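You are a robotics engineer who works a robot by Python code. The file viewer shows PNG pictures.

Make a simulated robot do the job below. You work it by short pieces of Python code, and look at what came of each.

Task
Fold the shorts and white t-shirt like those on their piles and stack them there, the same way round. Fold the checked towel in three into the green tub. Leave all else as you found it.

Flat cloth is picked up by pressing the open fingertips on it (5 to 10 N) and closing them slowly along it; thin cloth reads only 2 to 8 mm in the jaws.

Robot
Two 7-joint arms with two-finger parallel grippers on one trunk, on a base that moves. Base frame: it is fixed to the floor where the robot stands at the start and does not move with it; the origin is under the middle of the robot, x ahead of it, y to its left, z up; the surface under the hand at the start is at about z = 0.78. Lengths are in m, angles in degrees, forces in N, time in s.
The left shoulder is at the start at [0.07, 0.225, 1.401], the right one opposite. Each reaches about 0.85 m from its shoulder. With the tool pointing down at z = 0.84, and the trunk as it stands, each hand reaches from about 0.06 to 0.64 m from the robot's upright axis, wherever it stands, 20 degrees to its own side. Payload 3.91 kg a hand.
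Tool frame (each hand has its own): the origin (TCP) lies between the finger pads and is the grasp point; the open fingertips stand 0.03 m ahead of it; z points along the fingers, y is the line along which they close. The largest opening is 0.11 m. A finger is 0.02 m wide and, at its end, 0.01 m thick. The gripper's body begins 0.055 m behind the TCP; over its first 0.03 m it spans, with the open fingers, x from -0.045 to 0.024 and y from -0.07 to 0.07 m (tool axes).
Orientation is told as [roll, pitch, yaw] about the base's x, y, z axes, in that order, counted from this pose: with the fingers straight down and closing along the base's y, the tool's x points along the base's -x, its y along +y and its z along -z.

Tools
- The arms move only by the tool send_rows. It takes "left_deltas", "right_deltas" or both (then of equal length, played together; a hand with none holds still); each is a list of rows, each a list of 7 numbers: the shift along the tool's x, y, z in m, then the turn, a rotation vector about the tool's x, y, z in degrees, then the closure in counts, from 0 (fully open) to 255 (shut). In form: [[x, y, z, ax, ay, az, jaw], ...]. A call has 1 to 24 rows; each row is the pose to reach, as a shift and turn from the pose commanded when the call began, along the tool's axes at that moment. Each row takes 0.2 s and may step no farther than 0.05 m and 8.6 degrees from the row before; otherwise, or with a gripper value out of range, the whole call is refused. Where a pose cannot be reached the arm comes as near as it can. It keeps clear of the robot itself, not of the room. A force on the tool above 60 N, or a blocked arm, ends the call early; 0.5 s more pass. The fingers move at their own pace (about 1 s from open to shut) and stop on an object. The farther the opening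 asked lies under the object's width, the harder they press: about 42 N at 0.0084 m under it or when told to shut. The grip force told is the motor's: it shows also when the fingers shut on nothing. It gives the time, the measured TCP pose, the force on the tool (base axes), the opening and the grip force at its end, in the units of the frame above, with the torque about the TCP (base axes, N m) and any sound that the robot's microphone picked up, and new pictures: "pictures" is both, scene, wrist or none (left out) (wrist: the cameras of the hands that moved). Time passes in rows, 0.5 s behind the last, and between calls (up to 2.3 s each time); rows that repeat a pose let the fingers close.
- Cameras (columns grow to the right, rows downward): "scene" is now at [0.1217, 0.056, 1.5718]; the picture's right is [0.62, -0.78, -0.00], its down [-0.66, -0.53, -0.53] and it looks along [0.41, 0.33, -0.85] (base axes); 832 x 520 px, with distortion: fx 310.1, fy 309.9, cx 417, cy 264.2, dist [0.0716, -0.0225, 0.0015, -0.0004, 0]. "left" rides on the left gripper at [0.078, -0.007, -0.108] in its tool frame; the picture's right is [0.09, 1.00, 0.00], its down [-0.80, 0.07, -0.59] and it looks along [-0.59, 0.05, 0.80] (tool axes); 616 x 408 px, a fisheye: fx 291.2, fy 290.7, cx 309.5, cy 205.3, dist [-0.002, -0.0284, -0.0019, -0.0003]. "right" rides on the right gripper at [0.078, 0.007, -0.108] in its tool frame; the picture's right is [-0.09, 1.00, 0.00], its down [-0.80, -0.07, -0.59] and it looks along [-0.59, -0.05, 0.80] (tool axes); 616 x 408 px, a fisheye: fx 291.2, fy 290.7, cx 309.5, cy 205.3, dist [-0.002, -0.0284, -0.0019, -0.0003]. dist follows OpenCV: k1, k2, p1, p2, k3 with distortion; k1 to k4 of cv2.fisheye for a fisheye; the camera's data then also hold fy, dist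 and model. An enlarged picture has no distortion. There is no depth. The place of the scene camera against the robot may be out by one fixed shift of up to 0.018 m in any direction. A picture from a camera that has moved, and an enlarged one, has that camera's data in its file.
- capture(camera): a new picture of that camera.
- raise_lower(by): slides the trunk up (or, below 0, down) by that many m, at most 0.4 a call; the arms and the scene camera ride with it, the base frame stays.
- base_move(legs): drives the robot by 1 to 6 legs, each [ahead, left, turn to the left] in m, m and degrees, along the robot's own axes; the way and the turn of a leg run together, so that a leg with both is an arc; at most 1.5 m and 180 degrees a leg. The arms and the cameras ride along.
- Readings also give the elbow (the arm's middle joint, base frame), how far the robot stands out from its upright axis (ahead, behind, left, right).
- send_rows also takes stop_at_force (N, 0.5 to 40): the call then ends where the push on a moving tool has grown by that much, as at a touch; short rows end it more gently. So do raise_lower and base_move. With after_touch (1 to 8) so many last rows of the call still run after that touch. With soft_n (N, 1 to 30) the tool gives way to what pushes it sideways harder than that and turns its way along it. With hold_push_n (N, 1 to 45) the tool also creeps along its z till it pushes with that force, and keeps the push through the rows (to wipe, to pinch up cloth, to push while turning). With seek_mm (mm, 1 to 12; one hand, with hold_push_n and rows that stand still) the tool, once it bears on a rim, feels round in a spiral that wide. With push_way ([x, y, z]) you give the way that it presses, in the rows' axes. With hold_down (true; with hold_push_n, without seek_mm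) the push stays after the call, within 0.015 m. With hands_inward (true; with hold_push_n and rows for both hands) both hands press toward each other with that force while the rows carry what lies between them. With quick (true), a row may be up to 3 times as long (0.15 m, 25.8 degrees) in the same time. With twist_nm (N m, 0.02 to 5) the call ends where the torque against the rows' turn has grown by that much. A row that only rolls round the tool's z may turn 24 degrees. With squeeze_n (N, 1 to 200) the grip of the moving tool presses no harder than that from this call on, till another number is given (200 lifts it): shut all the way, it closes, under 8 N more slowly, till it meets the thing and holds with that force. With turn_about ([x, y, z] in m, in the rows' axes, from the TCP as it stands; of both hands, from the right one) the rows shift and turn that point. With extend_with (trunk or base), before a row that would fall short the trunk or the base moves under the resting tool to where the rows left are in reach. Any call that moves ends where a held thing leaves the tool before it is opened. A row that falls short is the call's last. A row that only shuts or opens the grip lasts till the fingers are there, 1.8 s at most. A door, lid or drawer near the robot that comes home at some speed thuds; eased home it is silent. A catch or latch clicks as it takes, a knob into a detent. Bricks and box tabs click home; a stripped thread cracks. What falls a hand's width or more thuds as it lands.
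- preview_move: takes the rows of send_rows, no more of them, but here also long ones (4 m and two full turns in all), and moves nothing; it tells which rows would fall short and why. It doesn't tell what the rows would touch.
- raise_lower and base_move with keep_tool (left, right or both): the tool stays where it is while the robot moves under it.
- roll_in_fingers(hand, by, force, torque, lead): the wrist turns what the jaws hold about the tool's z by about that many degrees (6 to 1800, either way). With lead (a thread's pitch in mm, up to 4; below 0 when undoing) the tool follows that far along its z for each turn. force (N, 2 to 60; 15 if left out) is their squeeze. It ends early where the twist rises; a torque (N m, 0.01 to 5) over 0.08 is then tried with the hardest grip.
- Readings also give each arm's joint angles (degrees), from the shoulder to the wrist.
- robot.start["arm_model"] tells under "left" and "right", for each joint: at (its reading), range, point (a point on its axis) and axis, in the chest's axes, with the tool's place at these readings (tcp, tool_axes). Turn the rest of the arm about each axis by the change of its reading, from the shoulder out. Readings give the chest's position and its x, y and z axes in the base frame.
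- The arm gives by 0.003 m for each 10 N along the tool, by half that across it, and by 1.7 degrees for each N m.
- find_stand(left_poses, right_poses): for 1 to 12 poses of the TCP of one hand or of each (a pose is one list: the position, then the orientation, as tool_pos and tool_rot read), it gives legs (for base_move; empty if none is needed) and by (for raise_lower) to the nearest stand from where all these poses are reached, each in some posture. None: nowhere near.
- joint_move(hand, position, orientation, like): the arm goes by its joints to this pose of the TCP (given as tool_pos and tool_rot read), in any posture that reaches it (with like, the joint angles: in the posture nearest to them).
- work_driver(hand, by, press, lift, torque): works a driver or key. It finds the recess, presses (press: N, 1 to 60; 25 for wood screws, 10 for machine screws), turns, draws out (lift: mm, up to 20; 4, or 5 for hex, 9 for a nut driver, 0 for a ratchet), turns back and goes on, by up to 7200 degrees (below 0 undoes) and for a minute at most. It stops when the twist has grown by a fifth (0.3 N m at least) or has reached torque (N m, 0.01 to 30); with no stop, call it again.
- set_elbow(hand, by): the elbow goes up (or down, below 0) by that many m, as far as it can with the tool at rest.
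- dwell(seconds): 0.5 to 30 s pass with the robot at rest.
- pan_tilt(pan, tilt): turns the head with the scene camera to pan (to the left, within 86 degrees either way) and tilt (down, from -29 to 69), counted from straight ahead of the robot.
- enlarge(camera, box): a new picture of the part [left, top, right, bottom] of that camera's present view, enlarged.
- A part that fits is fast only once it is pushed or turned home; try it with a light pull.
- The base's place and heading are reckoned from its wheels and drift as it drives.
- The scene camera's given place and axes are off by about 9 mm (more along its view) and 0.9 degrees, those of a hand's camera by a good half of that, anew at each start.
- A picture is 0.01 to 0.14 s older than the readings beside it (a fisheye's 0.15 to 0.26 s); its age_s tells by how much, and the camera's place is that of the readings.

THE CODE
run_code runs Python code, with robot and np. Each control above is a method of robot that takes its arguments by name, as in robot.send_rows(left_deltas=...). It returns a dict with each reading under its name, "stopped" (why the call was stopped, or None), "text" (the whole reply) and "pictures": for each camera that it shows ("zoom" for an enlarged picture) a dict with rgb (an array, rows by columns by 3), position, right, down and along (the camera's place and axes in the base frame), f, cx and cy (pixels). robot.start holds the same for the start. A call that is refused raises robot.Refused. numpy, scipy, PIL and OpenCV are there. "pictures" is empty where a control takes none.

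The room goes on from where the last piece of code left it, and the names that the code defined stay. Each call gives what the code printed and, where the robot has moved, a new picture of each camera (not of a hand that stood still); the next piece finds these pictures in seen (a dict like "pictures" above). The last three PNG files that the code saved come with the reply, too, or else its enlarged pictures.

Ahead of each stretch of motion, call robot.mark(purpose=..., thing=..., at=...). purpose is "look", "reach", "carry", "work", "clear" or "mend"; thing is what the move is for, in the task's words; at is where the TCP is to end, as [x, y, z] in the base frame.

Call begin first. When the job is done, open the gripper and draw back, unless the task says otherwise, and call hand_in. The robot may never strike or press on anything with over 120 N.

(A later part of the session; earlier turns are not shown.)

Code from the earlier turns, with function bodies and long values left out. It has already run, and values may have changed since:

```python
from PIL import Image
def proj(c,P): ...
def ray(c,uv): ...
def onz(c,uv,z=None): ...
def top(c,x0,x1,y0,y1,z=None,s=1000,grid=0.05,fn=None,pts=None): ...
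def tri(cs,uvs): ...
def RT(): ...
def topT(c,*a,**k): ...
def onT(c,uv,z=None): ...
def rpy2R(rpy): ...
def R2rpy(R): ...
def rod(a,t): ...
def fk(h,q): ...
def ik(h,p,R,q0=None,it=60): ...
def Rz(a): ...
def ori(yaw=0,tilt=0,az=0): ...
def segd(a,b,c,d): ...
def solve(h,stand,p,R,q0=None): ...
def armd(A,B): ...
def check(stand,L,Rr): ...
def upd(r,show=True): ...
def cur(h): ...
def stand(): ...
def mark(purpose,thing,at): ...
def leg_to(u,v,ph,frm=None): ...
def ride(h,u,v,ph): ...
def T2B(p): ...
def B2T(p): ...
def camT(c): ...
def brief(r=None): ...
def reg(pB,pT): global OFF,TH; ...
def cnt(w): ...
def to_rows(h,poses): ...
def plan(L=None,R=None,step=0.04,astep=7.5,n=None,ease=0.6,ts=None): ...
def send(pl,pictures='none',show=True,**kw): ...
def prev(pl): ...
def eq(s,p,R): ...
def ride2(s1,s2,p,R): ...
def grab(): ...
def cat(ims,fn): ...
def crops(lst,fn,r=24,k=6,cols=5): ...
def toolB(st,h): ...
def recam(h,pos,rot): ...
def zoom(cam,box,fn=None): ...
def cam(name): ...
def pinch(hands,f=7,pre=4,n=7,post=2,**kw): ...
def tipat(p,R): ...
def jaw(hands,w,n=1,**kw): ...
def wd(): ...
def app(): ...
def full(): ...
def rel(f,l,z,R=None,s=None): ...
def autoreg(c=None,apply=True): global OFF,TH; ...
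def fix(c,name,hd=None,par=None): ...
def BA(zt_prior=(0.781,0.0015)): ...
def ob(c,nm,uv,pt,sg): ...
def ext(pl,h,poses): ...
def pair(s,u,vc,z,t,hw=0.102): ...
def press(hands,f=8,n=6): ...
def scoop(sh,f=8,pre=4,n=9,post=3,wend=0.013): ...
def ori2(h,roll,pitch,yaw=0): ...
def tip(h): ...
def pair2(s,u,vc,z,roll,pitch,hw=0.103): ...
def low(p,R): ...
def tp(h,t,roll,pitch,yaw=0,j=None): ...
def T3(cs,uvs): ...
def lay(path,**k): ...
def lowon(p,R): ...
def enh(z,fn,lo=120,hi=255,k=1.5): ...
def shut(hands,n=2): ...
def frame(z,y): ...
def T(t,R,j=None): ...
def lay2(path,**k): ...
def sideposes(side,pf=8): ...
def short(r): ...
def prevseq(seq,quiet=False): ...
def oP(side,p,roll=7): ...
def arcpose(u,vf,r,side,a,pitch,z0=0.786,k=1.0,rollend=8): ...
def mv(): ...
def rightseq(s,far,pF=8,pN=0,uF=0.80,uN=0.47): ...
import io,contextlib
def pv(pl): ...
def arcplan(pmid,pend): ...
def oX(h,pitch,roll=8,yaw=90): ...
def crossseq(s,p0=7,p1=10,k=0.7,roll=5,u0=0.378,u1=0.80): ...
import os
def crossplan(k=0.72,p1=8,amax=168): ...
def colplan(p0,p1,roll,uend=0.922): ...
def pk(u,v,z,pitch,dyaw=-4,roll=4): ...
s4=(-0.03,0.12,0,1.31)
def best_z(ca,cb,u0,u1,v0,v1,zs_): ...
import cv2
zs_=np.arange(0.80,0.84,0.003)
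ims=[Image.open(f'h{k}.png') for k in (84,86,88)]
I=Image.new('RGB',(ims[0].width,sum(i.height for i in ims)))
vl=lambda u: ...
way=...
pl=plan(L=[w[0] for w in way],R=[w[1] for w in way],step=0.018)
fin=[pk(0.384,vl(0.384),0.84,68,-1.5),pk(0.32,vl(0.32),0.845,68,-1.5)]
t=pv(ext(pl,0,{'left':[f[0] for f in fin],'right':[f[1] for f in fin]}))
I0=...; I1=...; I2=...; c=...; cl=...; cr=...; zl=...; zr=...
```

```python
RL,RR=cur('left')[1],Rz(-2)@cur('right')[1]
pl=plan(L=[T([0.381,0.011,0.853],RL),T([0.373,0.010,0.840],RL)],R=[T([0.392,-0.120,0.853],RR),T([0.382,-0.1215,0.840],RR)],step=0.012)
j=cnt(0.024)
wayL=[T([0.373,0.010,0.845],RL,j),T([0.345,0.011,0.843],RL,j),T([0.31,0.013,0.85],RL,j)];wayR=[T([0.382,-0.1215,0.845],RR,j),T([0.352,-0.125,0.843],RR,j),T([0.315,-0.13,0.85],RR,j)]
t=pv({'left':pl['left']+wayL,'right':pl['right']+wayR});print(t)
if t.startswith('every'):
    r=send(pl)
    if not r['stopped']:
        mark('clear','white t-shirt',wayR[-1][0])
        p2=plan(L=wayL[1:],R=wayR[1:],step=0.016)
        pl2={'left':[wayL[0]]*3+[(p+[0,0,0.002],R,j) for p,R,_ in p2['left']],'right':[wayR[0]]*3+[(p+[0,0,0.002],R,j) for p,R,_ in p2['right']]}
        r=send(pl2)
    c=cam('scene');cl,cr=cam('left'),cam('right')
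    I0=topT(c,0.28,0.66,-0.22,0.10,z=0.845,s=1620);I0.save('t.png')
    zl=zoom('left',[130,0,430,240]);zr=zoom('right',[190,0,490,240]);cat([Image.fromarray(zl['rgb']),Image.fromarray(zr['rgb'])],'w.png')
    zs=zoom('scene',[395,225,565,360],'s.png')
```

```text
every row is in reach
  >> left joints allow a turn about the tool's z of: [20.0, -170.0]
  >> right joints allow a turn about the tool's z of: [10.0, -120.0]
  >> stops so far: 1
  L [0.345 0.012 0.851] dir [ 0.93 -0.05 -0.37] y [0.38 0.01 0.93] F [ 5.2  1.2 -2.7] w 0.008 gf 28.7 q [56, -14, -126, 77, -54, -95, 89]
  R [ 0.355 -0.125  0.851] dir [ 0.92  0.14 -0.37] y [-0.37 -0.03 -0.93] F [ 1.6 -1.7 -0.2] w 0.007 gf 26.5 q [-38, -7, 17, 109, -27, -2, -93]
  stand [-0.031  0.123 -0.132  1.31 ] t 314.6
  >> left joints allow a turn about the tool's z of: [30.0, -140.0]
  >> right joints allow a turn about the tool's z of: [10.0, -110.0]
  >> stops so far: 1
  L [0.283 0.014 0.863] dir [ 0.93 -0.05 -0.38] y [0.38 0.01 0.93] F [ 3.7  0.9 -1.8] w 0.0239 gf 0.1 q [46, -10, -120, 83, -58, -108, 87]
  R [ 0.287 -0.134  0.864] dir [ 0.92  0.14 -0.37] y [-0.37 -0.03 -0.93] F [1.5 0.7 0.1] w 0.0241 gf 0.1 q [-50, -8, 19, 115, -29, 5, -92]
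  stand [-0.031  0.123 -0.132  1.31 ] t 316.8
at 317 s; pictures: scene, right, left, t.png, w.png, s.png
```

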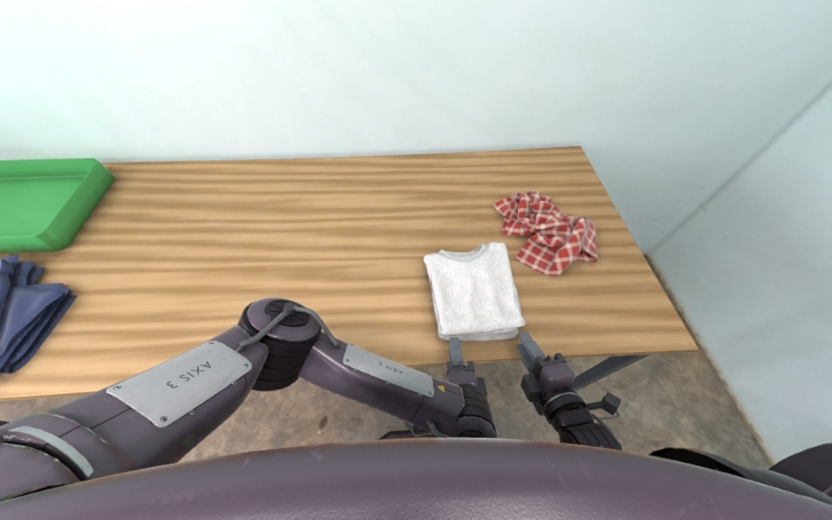

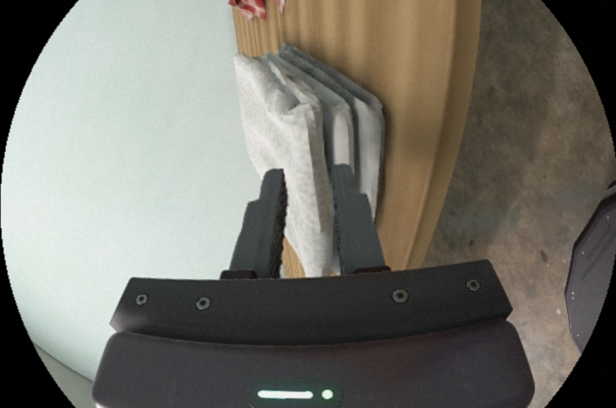

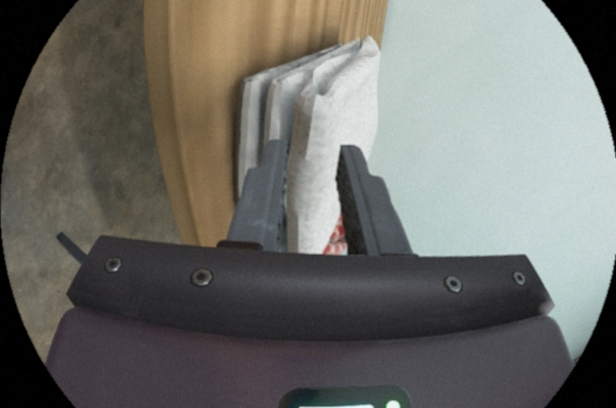

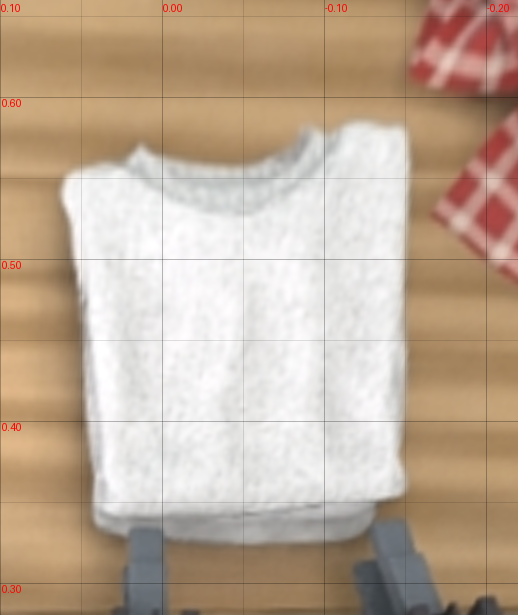

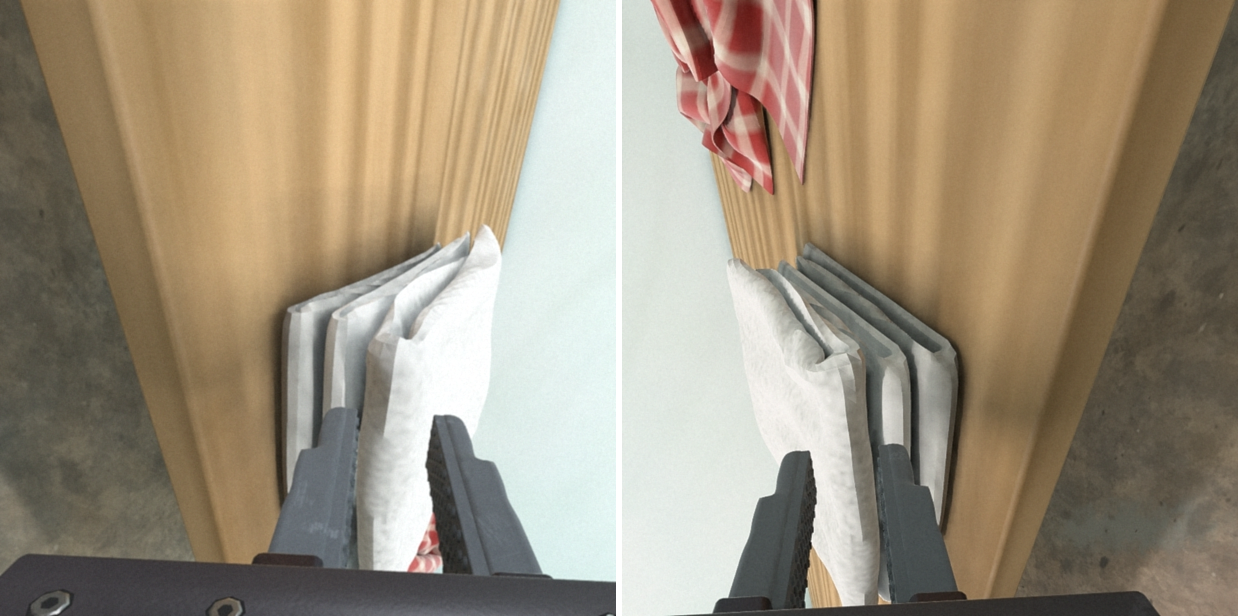

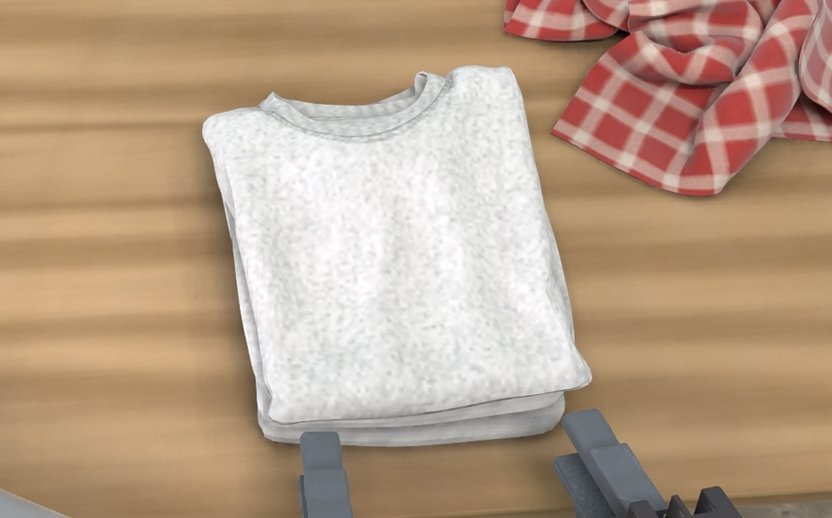

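```python
zt=zoom('scene',[480,178,620,288],'s.png')
topT(zt,0.48,0.86,-0.48,-0.10,z=0.79,s=2400,fn='t.png')
```

```text
at 317 s; pictures: s.png, t.png
```

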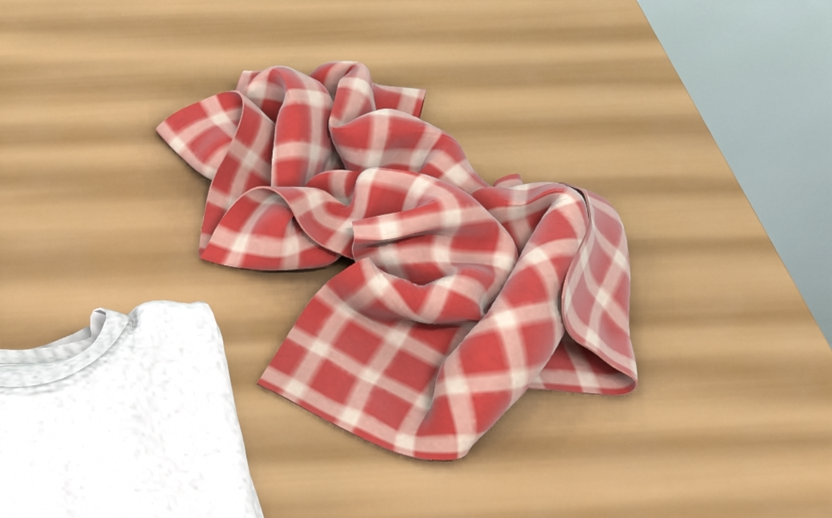

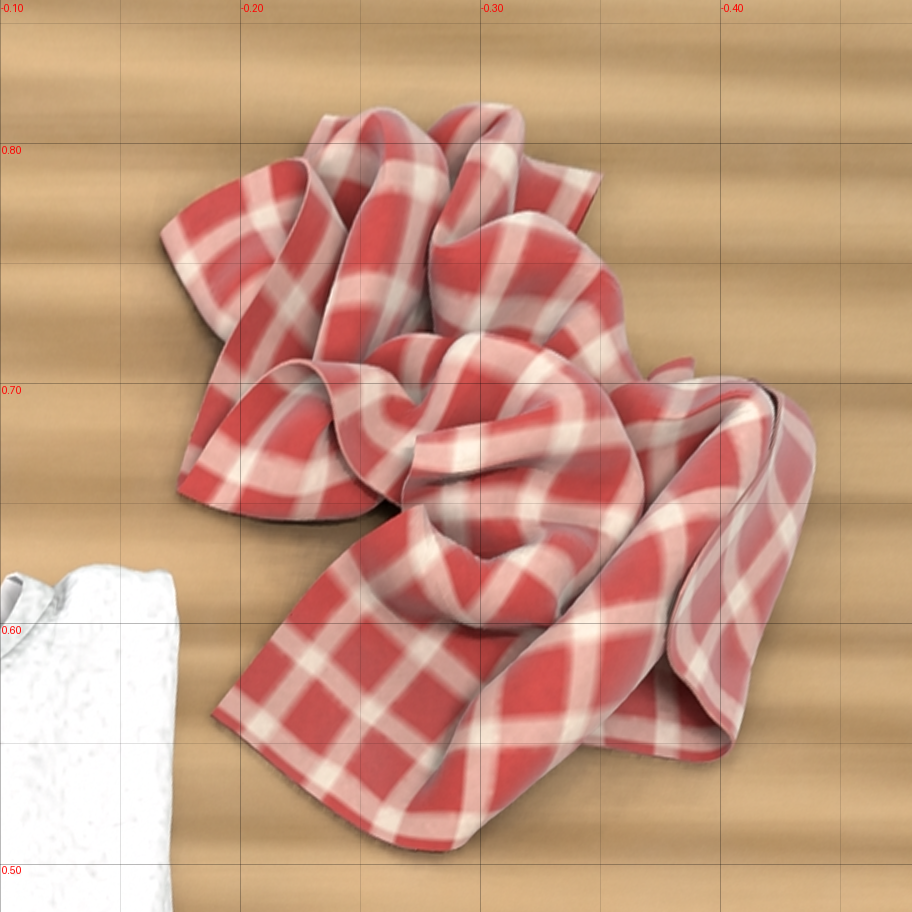

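```python
c=cam('scene');cl=cam('left');cr=cam('right')
I=topT(c,-0.5,1.1,-1.4,0.4,z=0.0,s=450);I.save('f.png')
zl=zoom('left',[0,0,616,408],'l.png')
print(os.listdir('.'))
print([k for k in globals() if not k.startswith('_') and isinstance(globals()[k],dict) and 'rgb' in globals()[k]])
```

```text
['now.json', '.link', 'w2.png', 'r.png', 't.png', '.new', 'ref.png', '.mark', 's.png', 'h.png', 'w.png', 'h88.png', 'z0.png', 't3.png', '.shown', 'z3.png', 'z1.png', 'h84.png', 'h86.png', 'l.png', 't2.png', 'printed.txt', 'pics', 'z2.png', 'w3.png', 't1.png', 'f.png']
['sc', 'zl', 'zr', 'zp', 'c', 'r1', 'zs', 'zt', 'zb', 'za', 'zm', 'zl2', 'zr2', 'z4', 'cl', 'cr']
at 317 s; pictures: f.png, l.png
```

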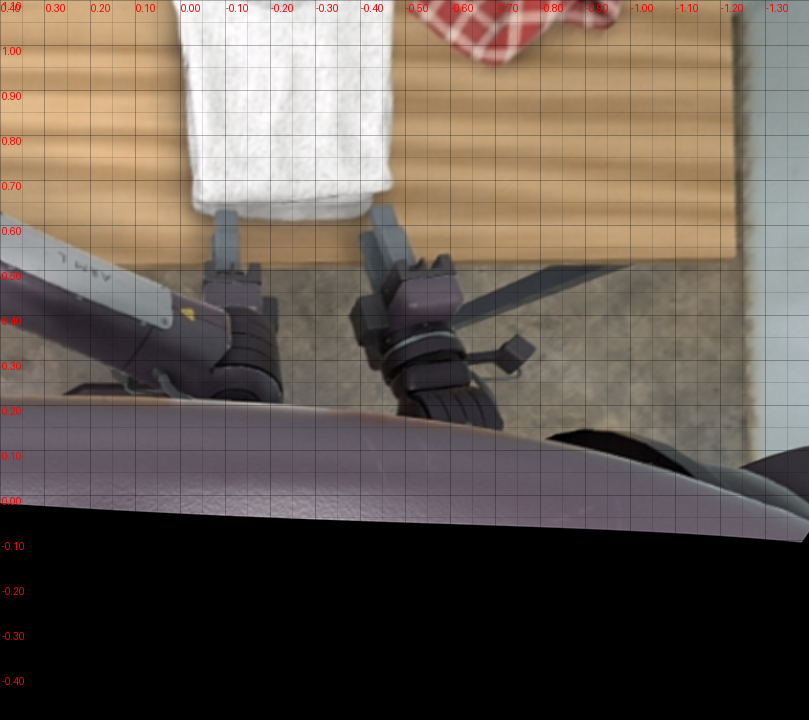

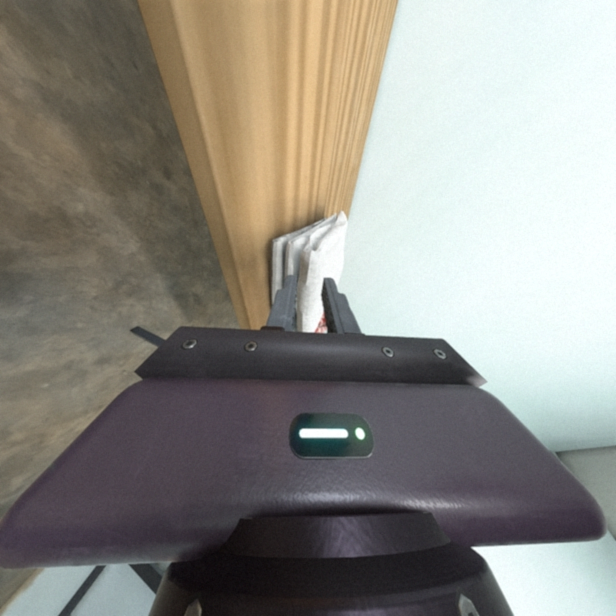

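```python
def fromstand(uv,s,z=0.0):
    p=onT(c,uv,z)[0];s0=stand();return (Rz(s[2]-s0[2])@(p-[s0[0],s0[1],0])+[s[0],s[1],0]).round(2)
sA=(0.191,0.753,-28.66);sB=(0.188,0.576,-27.36)
for uv,s in [((745,415),sA),((812,340),sA),((828,400),sA),((728,452),sB),((805,375),sB),((828,438),sB)]:
    print(uv,fromstand(uv,s))
print('table leg',onT(c,(548,396),0.0).round(2))
Bc=[0.752,-0.18,0.785];Cc=[0.777,-0.338,0.785]
for s in [(0.15,0.0,-15),(0.18,-0.05,-15),(0.15,-0.05,-10),(0.12,-0.1,-10),(0.18,0.0,-22)]:
    s=s+(1.31,)
    for p in (10,20):
        seq=[(s,T([0.6,-0.1,0.95],ori(0,30,0))[:2],T([0.6,-0.3,0.95],ori(0,30,0))[:2]),(s,T(Bc,Rz(s[2])@oX('left',p,5))[:2],T(Cc,Rz(s[2])@oX('right',p,5))[:2])]
        print(s,p,prevseq(seq,True)['text'][:260])
```

```text
(745, 415) [-0.23 -0.61 -0.  ]
(812, 340) [-0.21 -1.19  0.  ]
(828, 400) [-0.38 -0.96  0.  ]
(728, 452) [-0.25 -0.6   0.  ]
(805, 375) [-0.24 -1.18  0.  ]
(828, 438) [-0.42 -1.    0.  ]
table leg [[ 0.35 -0.49  0.  ]]
(0.15, 0.0, -15, 1.31) 10 right hand would fall short: row 2 (row 2: the arm is stretched; short by 0.004 m and 1.0 degrees; the last pose is in reach with the trunk moved by -0.15 m; with extend_with the robot looks for a place from which the rows are in reach)
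(0.15, 0.0, -15, 1.31) 20 every row is in reach
(0.18, -0.05, -15, 1.31) 10 every row is in reach
(0.18, -0.05, -15, 1.31) 20 every row is in reach
(0.15, -0.05, -10, 1.31) 10 every row is in reach
(0.15, -0.05, -10, 1.31) 20 every row is in reach
(0.12, -0.1, -10, 1.31) 10 right hand would fall short: row 2 (row 2: the arm is stretched; short by 0.004 m and 1.0 degrees; the last pose is in reach with the trunk moved by -0.15 m; with extend_with the robot looks for a place from which the rows are in reach)
(0.12, -0.1, -10, 1.31) 20 every row is in reach
(0.18, 0.0, -22, 1.31) 10 every row is in reach
(0.18, 0.0, -22, 1.31) 20 every row is in reach
at 317 s; pictures: scene
```

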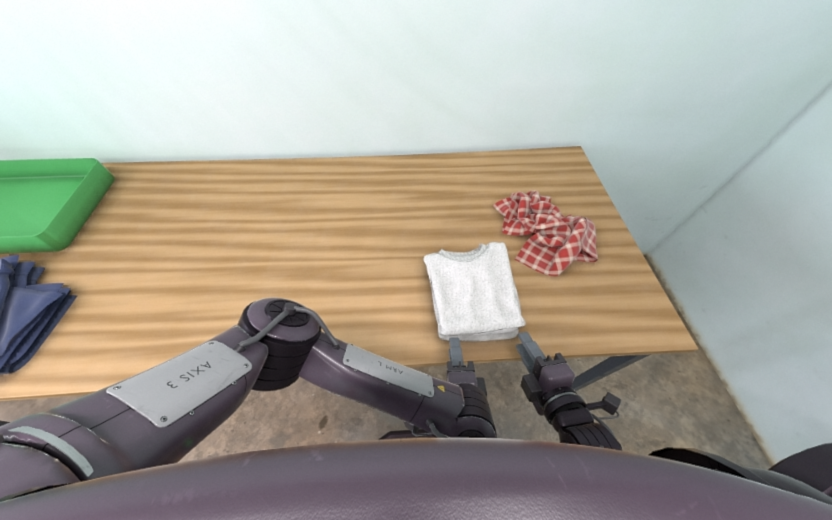

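```python
def oG(yaw,inward,tilt=6): return ori(yaw,tilt,inward)
RB=oG(-149,-59);RC=oG(77,167,4)
tB=[0.757,-0.183,0.785];tC=[0.772,-0.333,0.785]
for s in [(0.20,-0.07,-10),(0.20,-0.07,-5),(0.20,-0.05,-12),(0.21,-0.09,-8)]:
    s=s+(1.31,);s0=stand()
    up=lambda t,d:[t[0],t[1],t[2]+d]
    seq=[(s0,T([0.33,0.02,0.95],oX('left',55,4))[:2],T([0.33,-0.13,0.95],oX('right',55,4))[:2]),
         (s,T([0.68,-0.10,0.95],Rz(-20)@oX('left',25,4))[:2],T([0.68,-0.33,0.95],oX('right',25,4))[:2]),
         (s,T(up(tB,0.1),RB)[:2],T(up(tC,0.1),RC)[:2]),(s,T(tB,RB)[:2],T(tC,RC)[:2]),
         (s,T([0.75,-0.12,0.95],Rz(-30)@oX('left',10,0))[:2],T([0.76,-0.38,0.95],oX('right',10,0))[:2]),
         (s,T([0.75,-0.08,1.15],oX('left',45,0))[:2],T([0.75,-0.44,1.15],oX('right',45,0))[:2])]
    print(s,prevseq(seq,True)['text'][:360])
```

```text
(0.2, -0.07, -10, 1.31) left hand would fall short: row 3, 4, 5 (row 3: the arm would meet the robot's body; short by 0.079 m and 25.0 degrees; another posture of the arm reaches the last pose; with extend_with the robot looks for a place from which the rows are in reach)
(0.2, -0.07, -5, 1.31) left hand would fall short: row 3, 4, 5 (row 3: the arm would meet the robot's body; short by 0.103 m and 33.0 degrees; another posture of the arm reaches the last pose; with extend_with the robot looks for a place from which the rows are in reach)
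(0.2, -0.05, -12, 1.31) left hand would fall short: row 3, 4, 5 (row 3: the arm would meet the robot's body; short by 0.069 m and 21.0 degrees; another posture of the arm reaches the last pose; with extend_with the robot looks for a place from which the rows are in reach)
(0.21, -0.09, -8, 1.31) left hand would fall short: row 3, 4, 5 (row 3: the arm would meet the robot's body; short by 0.079 m and 25.0 degrees; another posture of the arm reaches the last pose; with extend_with the robot looks for a place from which the rows are in reach)
at 317 s; pictures: scene
```

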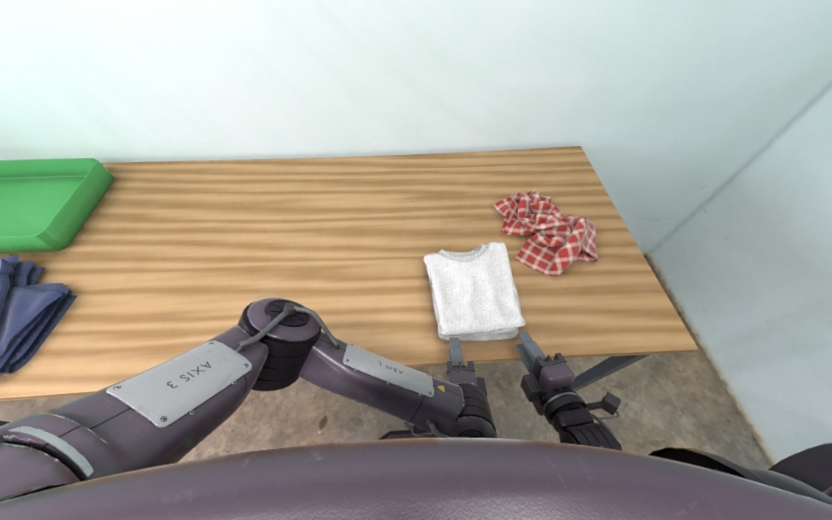

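```python
s5=(0.20,-0.06,-10,1.31)
hL=T([0.745,-0.13,0.91],oG(-140,-59,10))[:2];hR=T([0.765,-0.375,0.91],oG(77,167,0))[:2]
eL,eR=eq(s5,*hL),eq(s5,*hR);print(eL[0].round(3),eR[0].round(3))
j=cnt(0.038)
pl=plan(L=[T([0.315,0.03,0.905],oX('left',55,4)),T([0.40,0.10,0.94],Rz(-10)@oX('left',32,4),j),eL+(j,)],R=[T([0.315,-0.135,0.905],oX('right',55,4)),T([0.41,-0.11,0.94],oX('right',30,4),j),eR+(j,)])
t=pv(pl);print(t,len(pl['left']))
seq=[(s5,T(tB,RB)[:2],hR),(s5,T([0.755,-0.10,0.85],RB)[:2],T(tC,RC)[:2])]
print(pv({'left':pl['left'][1::2]+[eq(s,*l)+(0,) for s,l,r in seq],'right':pl['right'][1::2]+[eq(s,*r)+(0,) for s,l,r in seq]}))
```

```text
[0.514 0.151 0.939] [ 0.579 -0.091  0.94 ]
left hand would fall short: row 11 (row 11: the arm would meet the robot's body; short by 0.018 m and 5.0 degrees; another posture of the arm reaches the last pose; with  12
left hand would fall short: row 5, 7, 8 (row 5: the arm would meet the robot's body; short by 0.005 m and 1.0 degrees; another posture of the arm reaches the last pose; w
at 317 s; pictures: scene
```

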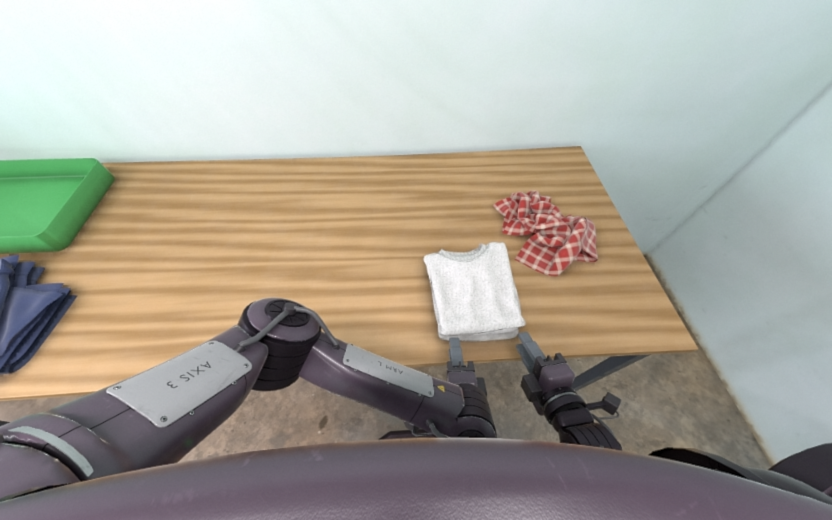

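```python
def tryB(yaw,tilt,az,hz=0.89,yend=-90):
    RB=oG(yaw,az,tilt)
    hL=T([0.745,-0.14,hz],RB)[:2];eL=eq(s5,*hL)
    pl=plan(L=[T([0.315,0.03,0.905],oX('left',55,4)),T([0.40,0.10,0.93],Rz(0.3*(yaw+90))@oX('left',32,4),j),eL+(j,)],R=[T([0.315,-0.135,0.905],oX('right',55,4)),T([0.41,-0.11,0.94],oX('right',30,4),j),eR+(j,)])
    Rend=ori(yend,45,0)
    seq=[(s5,T(tB,RB)[:2],hR),(s5,T([0.755,-0.09,0.85],ori((yaw+yend)/2,10,-30))[:2],T(tC,RC)[:2]),(s5,T([0.75,-0.06,1.15],Rend)[:2],T([0.75,-0.44,1.15],oX('right',45,0))[:2])]
    P={'left':pl['left'][-20:]+[eq(s,*l)+(0,) for s,l,r in seq],'right':pl['right'][-20:]+[eq(s,*r)+(0,) for s,l,r in seq]}
    with contextlib.redirect_stdout(io.StringIO()): r=prev(P)
    print(yaw,tilt,az,len(P['left']),r['text'][:200])
tryB(-149,7,-59);tryB(-149,14,-45);tryB(-130,10,-45);tryB(-120,8,-30);tryB(-16,8,-70,yend=90);tryB(31,7,-59,yend=90)
```

```text
-149 7 -59 16 right hand would fall short: row 15 (row 15: joint 3 at its end (1 is at the shoulder); short by 0.005 m and 0.0 degrees; another posture of the arm reaches the last pose; with extend_with the robot l
-149 14 -45 16 every row is in reach
-130 10 -45 15 right hand would fall short: row 14 (row 14: joint 3 at its end (1 is at the shoulder); short by 0.005 m and 0.0 degrees; another posture of the arm reaches the last pose; with extend_with the robot l
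-120 8 -30 15 right hand would fall short: row 14 (row 14: joint 3 at its end (1 is at the shoulder); short by 0.006 m and 0.0 degrees; another posture of the arm reaches the last pose; with extend_with the robot l
-16 8 -70 22 left hand would fall short: row 8, 9, 10, 11, 12, 13, 14, 15, 16, 17, 18, 19, 20, 22 (row 8: the arm would meet the robot's body; short by 0.023 m and 7.0 degrees; another posture of the arm reaches t
31 7 -59 23 left hand would fall short: row 4, 5, 16, 19, 20, 21, 22, 23 (row 4: the arm would meet the robot's body; short by 0.008 m and 3.0 degrees; another posture of the arm reaches the last pose; with exten
at 317 s; pictures: scene
```

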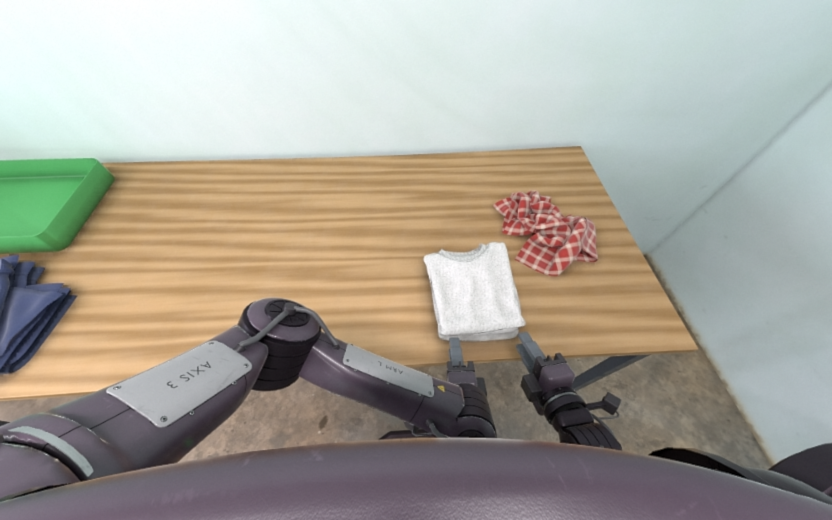

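```python
s5=(0.205,-0.075,-9,1.31)
RB=oG(-145,-50,10)
hL=T([0.745,-0.14,0.895],RB)[:2];hR=T([0.765,-0.38,0.91],oG(77,167,0))[:2]
eL,eR=eq(s5,*hL),eq(s5,*hR);print(eL[0].round(3),eR[0].round(3))
pl=plan(L=[T([0.315,0.035,0.905],oX('left',55,4)),T([0.40,0.115,0.93],Rz(-16)@oX('left',32,4),j),eL+(j,)],R=[T([0.315,-0.135,0.905],oX('right',55,4)),T([0.41,-0.11,0.94],oX('right',30,4),j),eR+(j,)])
t=pv(pl);print(t,len(pl['left']))
if t.startswith('every'):
    mark('reach','checked towel',hL[0])
    r=send(pl)
    if not r['stopped']:
        upd(robot.base_move(legs=[leg_to(*s5[:3])]))
        autoreg()
        c=cam('scene');cl,cr=cam('left'),cam('right')
        cat([topT(x,0.62,0.86,-0.42,-0.12,z=0.783,s=2200) for x in (c,cl,cr)],'t.png')
```

```text
[0.508 0.145 0.924] [ 0.569 -0.092  0.94 ]
every row is in reach 13
  >> left joints allow a turn about the tool's z of: [210.0, -170.0]
  >> right joints allow a turn about the tool's z of: [140.0, -230.0]
  >> stops so far: 1
  L [0.508 0.146 0.924] dir [ 0.13 -0.12 -0.98] y [ 0.68 -0.71  0.18] F [ 1.7  0.8 -1.9] w 0.0378 gf 0.0 q [70, 17, -82, 73, -75, -21, 4]
  R [ 0.57  -0.09   0.939] dir [-0. -0. -1.] y [-1.    0.07  0.  ] F [-0.2 -1.2  0.6] w 0.0382 gf 0.1 q [78, 25, -88, 52, -81, -7, 31]
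  stand [-0.031  0.123 -0.132  1.31 ] t 323.7
  >> stops so far: 1
  L [ 0.736 -0.14   0.924] dir [ 0.11 -0.14 -0.98] y [ 0.56 -0.81  0.18] F [ 1.9  1.1 -1.5] w 0.0378 gf 0.0 q [70, 17, -82, 73, -75, -21, 4]
  R [ 0.758 -0.383  0.939] dir [-0. -0. -1.] y [-0.97  0.24  0.  ] F [-2.   0.   0.4] w 0.0382 gf 0.1 q [78, 25, -88, 52, -81, -7, 31]
  stand [ 0.199 -0.075 -9.832  1.31 ] t 326.7
edge pts 80 v range -0.38 0.82 angle -0.08 u at robot 1.0398
stand [ 0.191 -0.075 -9.75   1.31 ]
at 327 s; pictures: scene, right, left, t.png
```

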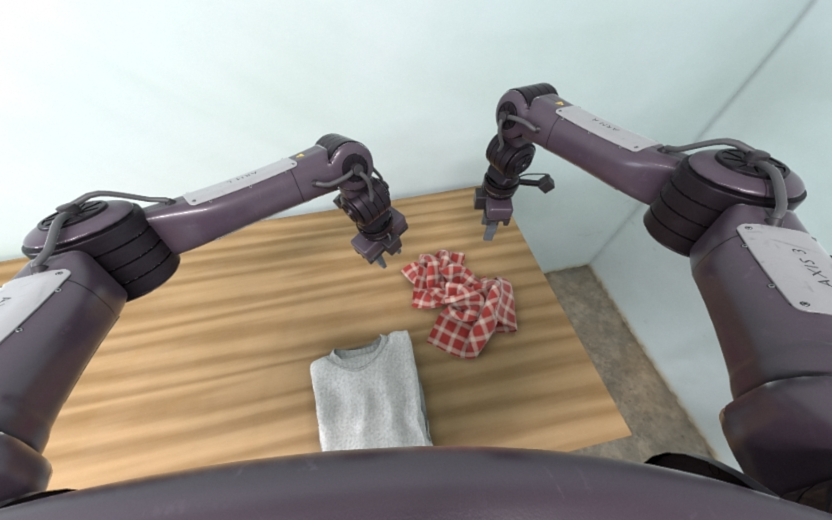

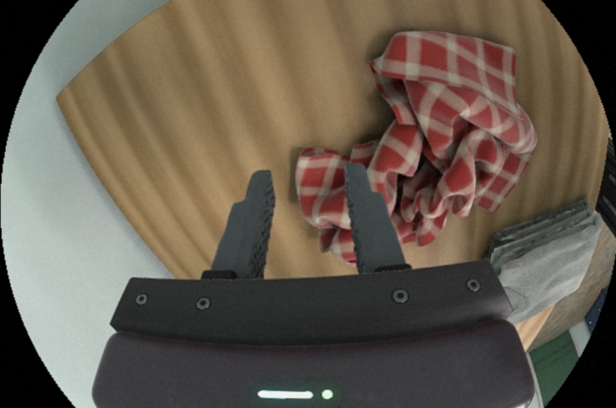

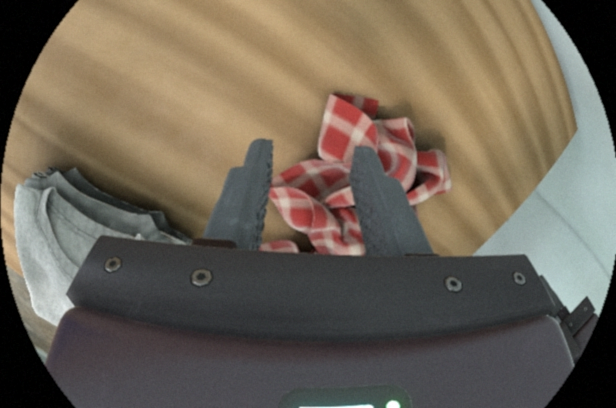

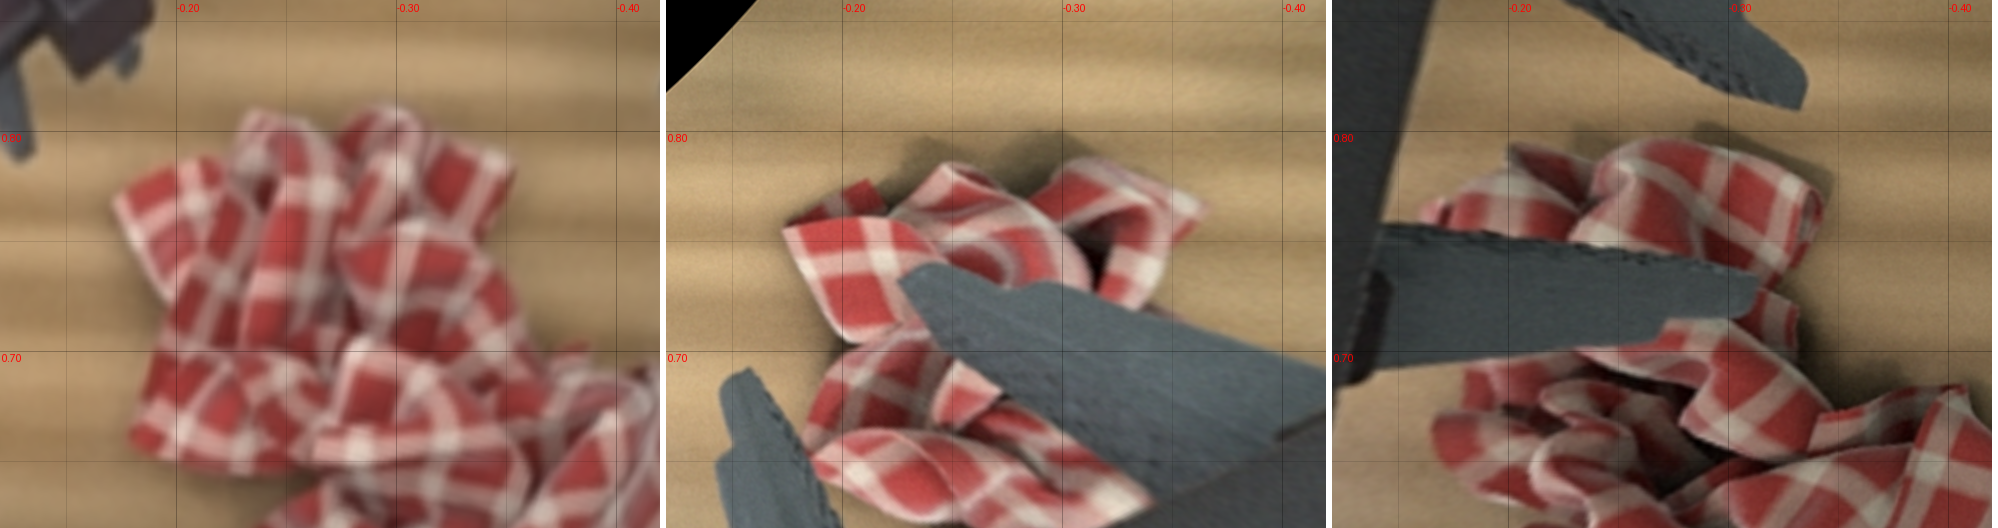

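```python
zl=zoom('left',[280,70,470,260],'l.png');zr=zoom('right',[270,110,430,270],'r.png');zs=zoom('scene',[392,240,528,365],'s.png')
```

```text
at 327 s; pictures: l.png, r.png, s.png
```

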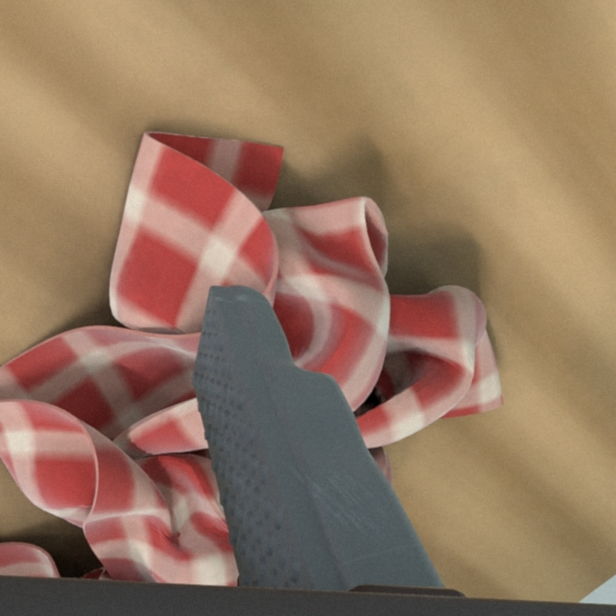

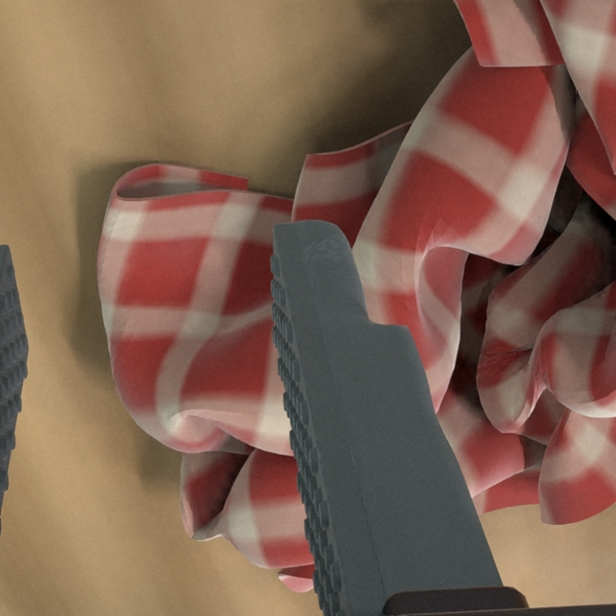

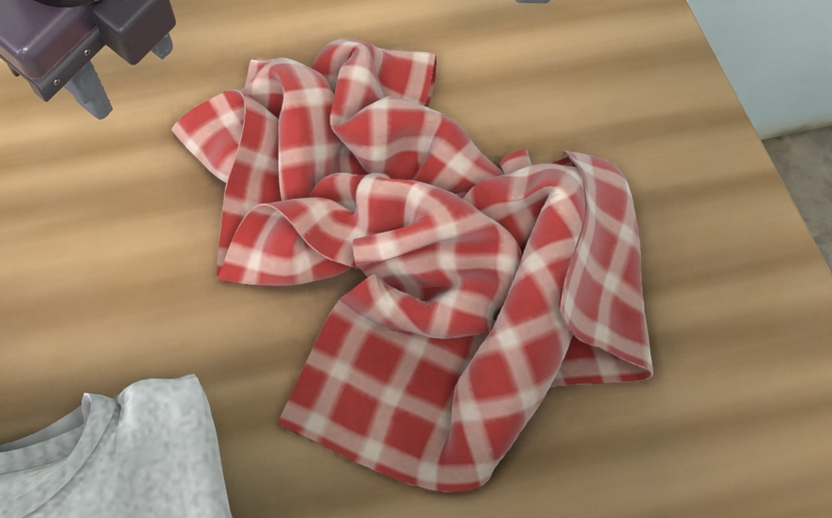

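```python
zr=zoom('right',[350,10,550,210],'r.png');zr2=zoom('right',[350,25,440,115],'r2.png');zs2=zoom('scene',[462,268,528,340],'s.png')
```

```text
at 327 s; pictures: r.png, r2.png, s.png
```

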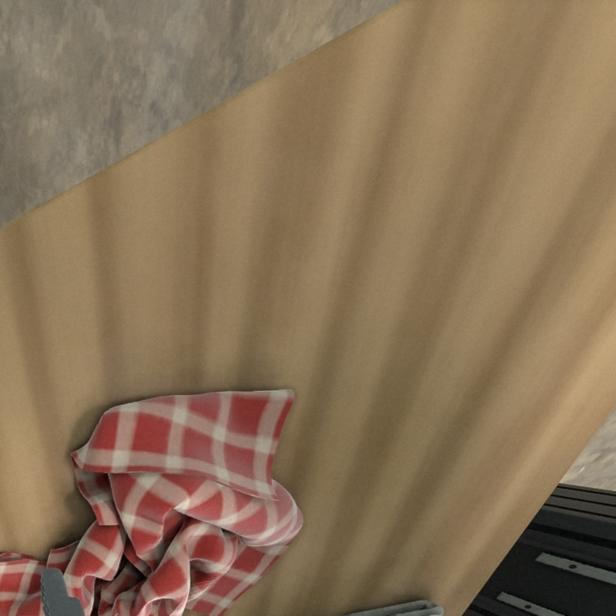

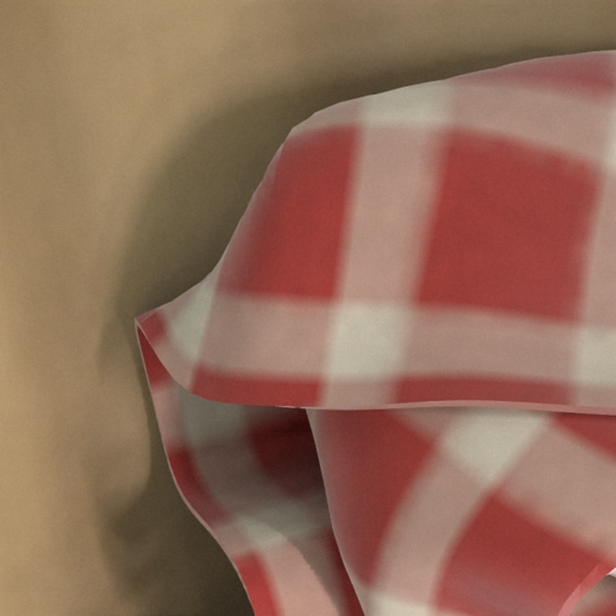

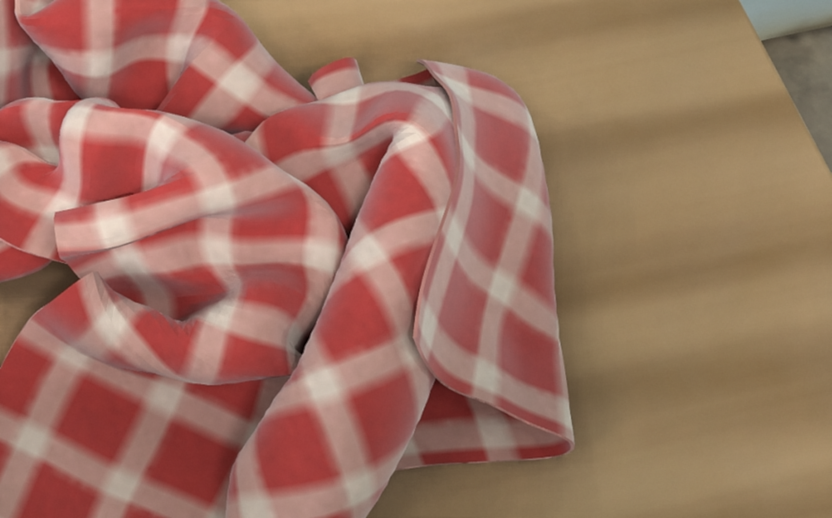

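```python
zr2=zoom('right',[480,30,550,130],'r2.png');zs2=zoom('scene',[478,295,526,343],'s.png')
zl2=zoom('left',[230,190,330,290],'l.png')
```

```text
at 327 s; pictures: r2.png, s.png, l.png
```

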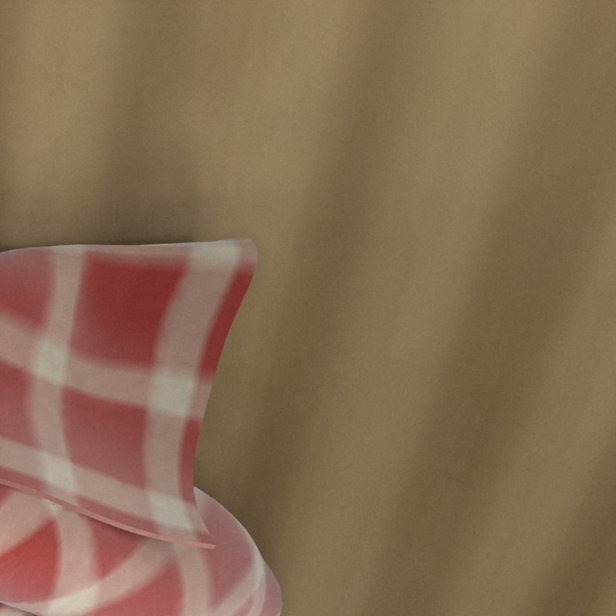

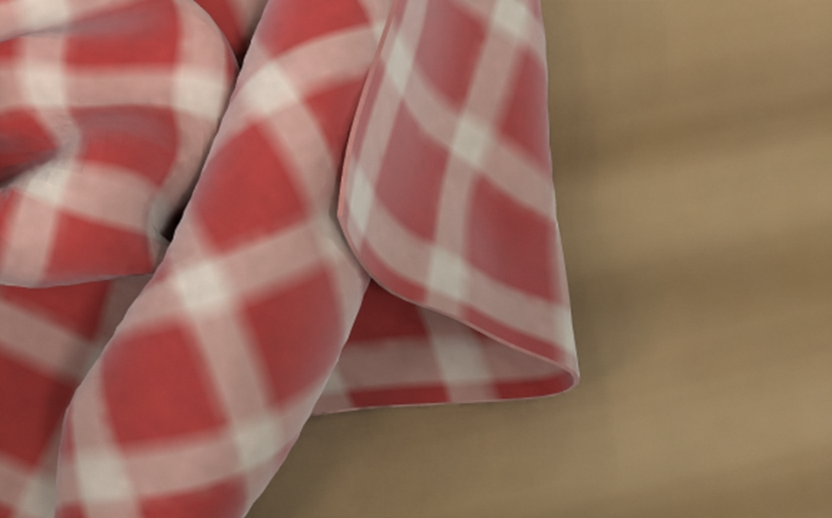

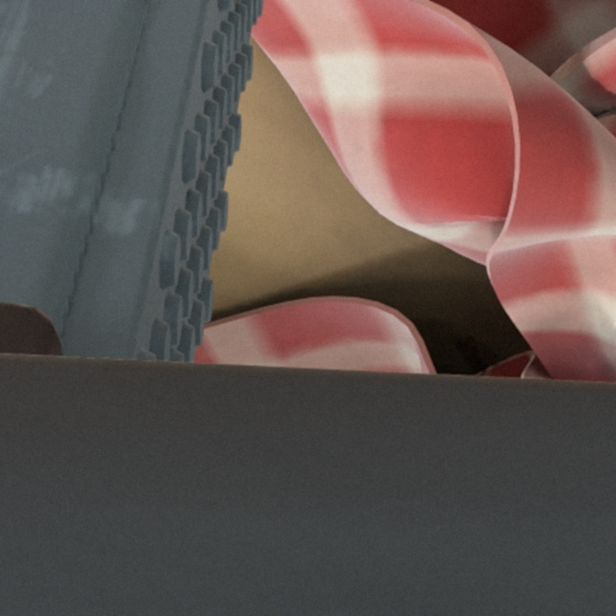

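```python
print('D',T3([zs2,zr2],[(340,215),(214,547)]))
print('x11',T3([zs2,zr2],[(360,205),(172,512)]))
print('x21 (2nd stripe along the near edge)',T3([zs2,zr2],[(445,270),(174,392)]))
print('x31',T3([zs2,zr2],[(565,335),(213,255)]))
print('x12',T3([zs2,zr2],[(398,68),(58,472)]))
print('x22',T3([zs2,zr2],[(468,138),(48,362)]))
print('fold',T3([zs2,zr2],[(578,380),(254,243)]))
zs3=zoom('scene',[420,290,520,365],'s.png');zr3=zoom('right',[440,80,560,220],'r.png')
print(onT(zs,(278,423),0.783).round(3),onT(zs,(340,302),0.785).round(3),onT(zs,(430,487),0.783).round(3))
```

```text
D (array([ 0.569, -0.349,  0.849]), [0.0008, 0.0008])
x11 (array([ 0.573, -0.357,  0.84 ]), [0.0009, 0.0009])
x21 (2nd stripe along the near edge) (array([ 0.563, -0.378,  0.819]), [0.0004, 0.0004])
x31 (array([ 0.548, -0.402,  0.804]), [0.001, 0.001])
x12 (array([ 0.601, -0.376,  0.841]), [0.0007, 0.0007])
x22 (array([ 0.592, -0.394,  0.817]), [0.0007, 0.0007])
fold (array([ 0.538, -0.401,  0.803]), [0.0011, 0.0011])
[[ 0.563 -0.194  0.783]] [[ 0.626 -0.247  0.785]] [[ 0.51  -0.267  0.783]]
at 327 s; pictures: s.png, r.png
```

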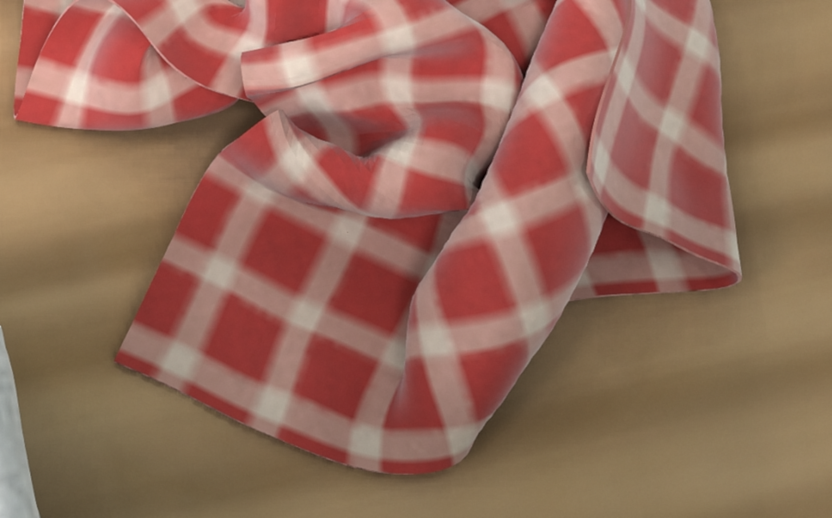

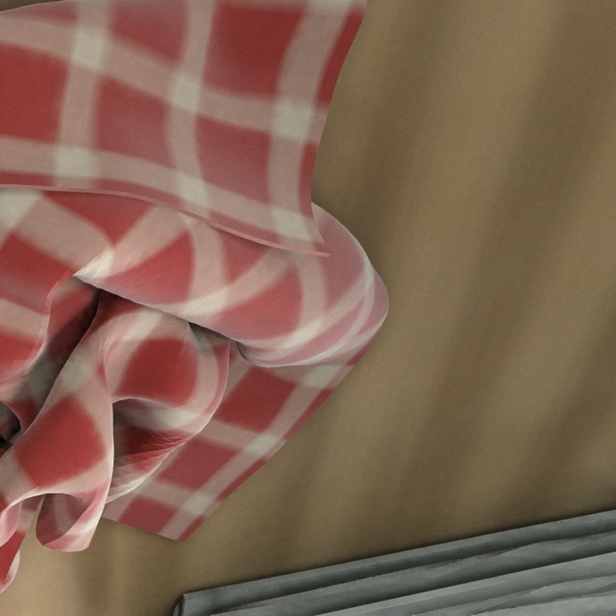

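```python
zs4=zoom('scene',[372,318,452,398]);zl4=zoom('left',[10,160,190,290]);zr4=zoom('right',[480,180,616,316])
cat([Image.fromarray(z['rgb']) for z in (zs4,zl4,zr4)],'w4.png')
print('ridge',T3([zs3,zr3],[(497,218),(310,330)]),T3([zs3,zr3],[(540,88),(205,305)]))
print('ridge?',T3([zs3,zr3],[(497,218),(205,305)]),T3([zs3,zr3],[(540,88),(100,262)]),T3([zs3,zr3],[(535,315),(310,330)]))
print('A',T3([zs3,zr3],[(115,358),(181,541)]))
```

```text
ridge (array([ 0.563, -0.32 ,  0.839]), [0.0006, 0.0006]) (array([ 0.6  , -0.345,  0.849]), [0.0001, 0.0001])
ridge? (array([ 0.575, -0.325,  0.812]), [0.0027, 0.0027]) (array([ 0.613, -0.354,  0.819]), [0.0013, 0.0013]) (array([ 0.542, -0.317,  0.822]), [0.0109, 0.0109])
A (array([ 0.561, -0.193,  0.79 ]), [0.0001, 0.0001])
at 327 s; pictures: none, as the robot has not moved
```

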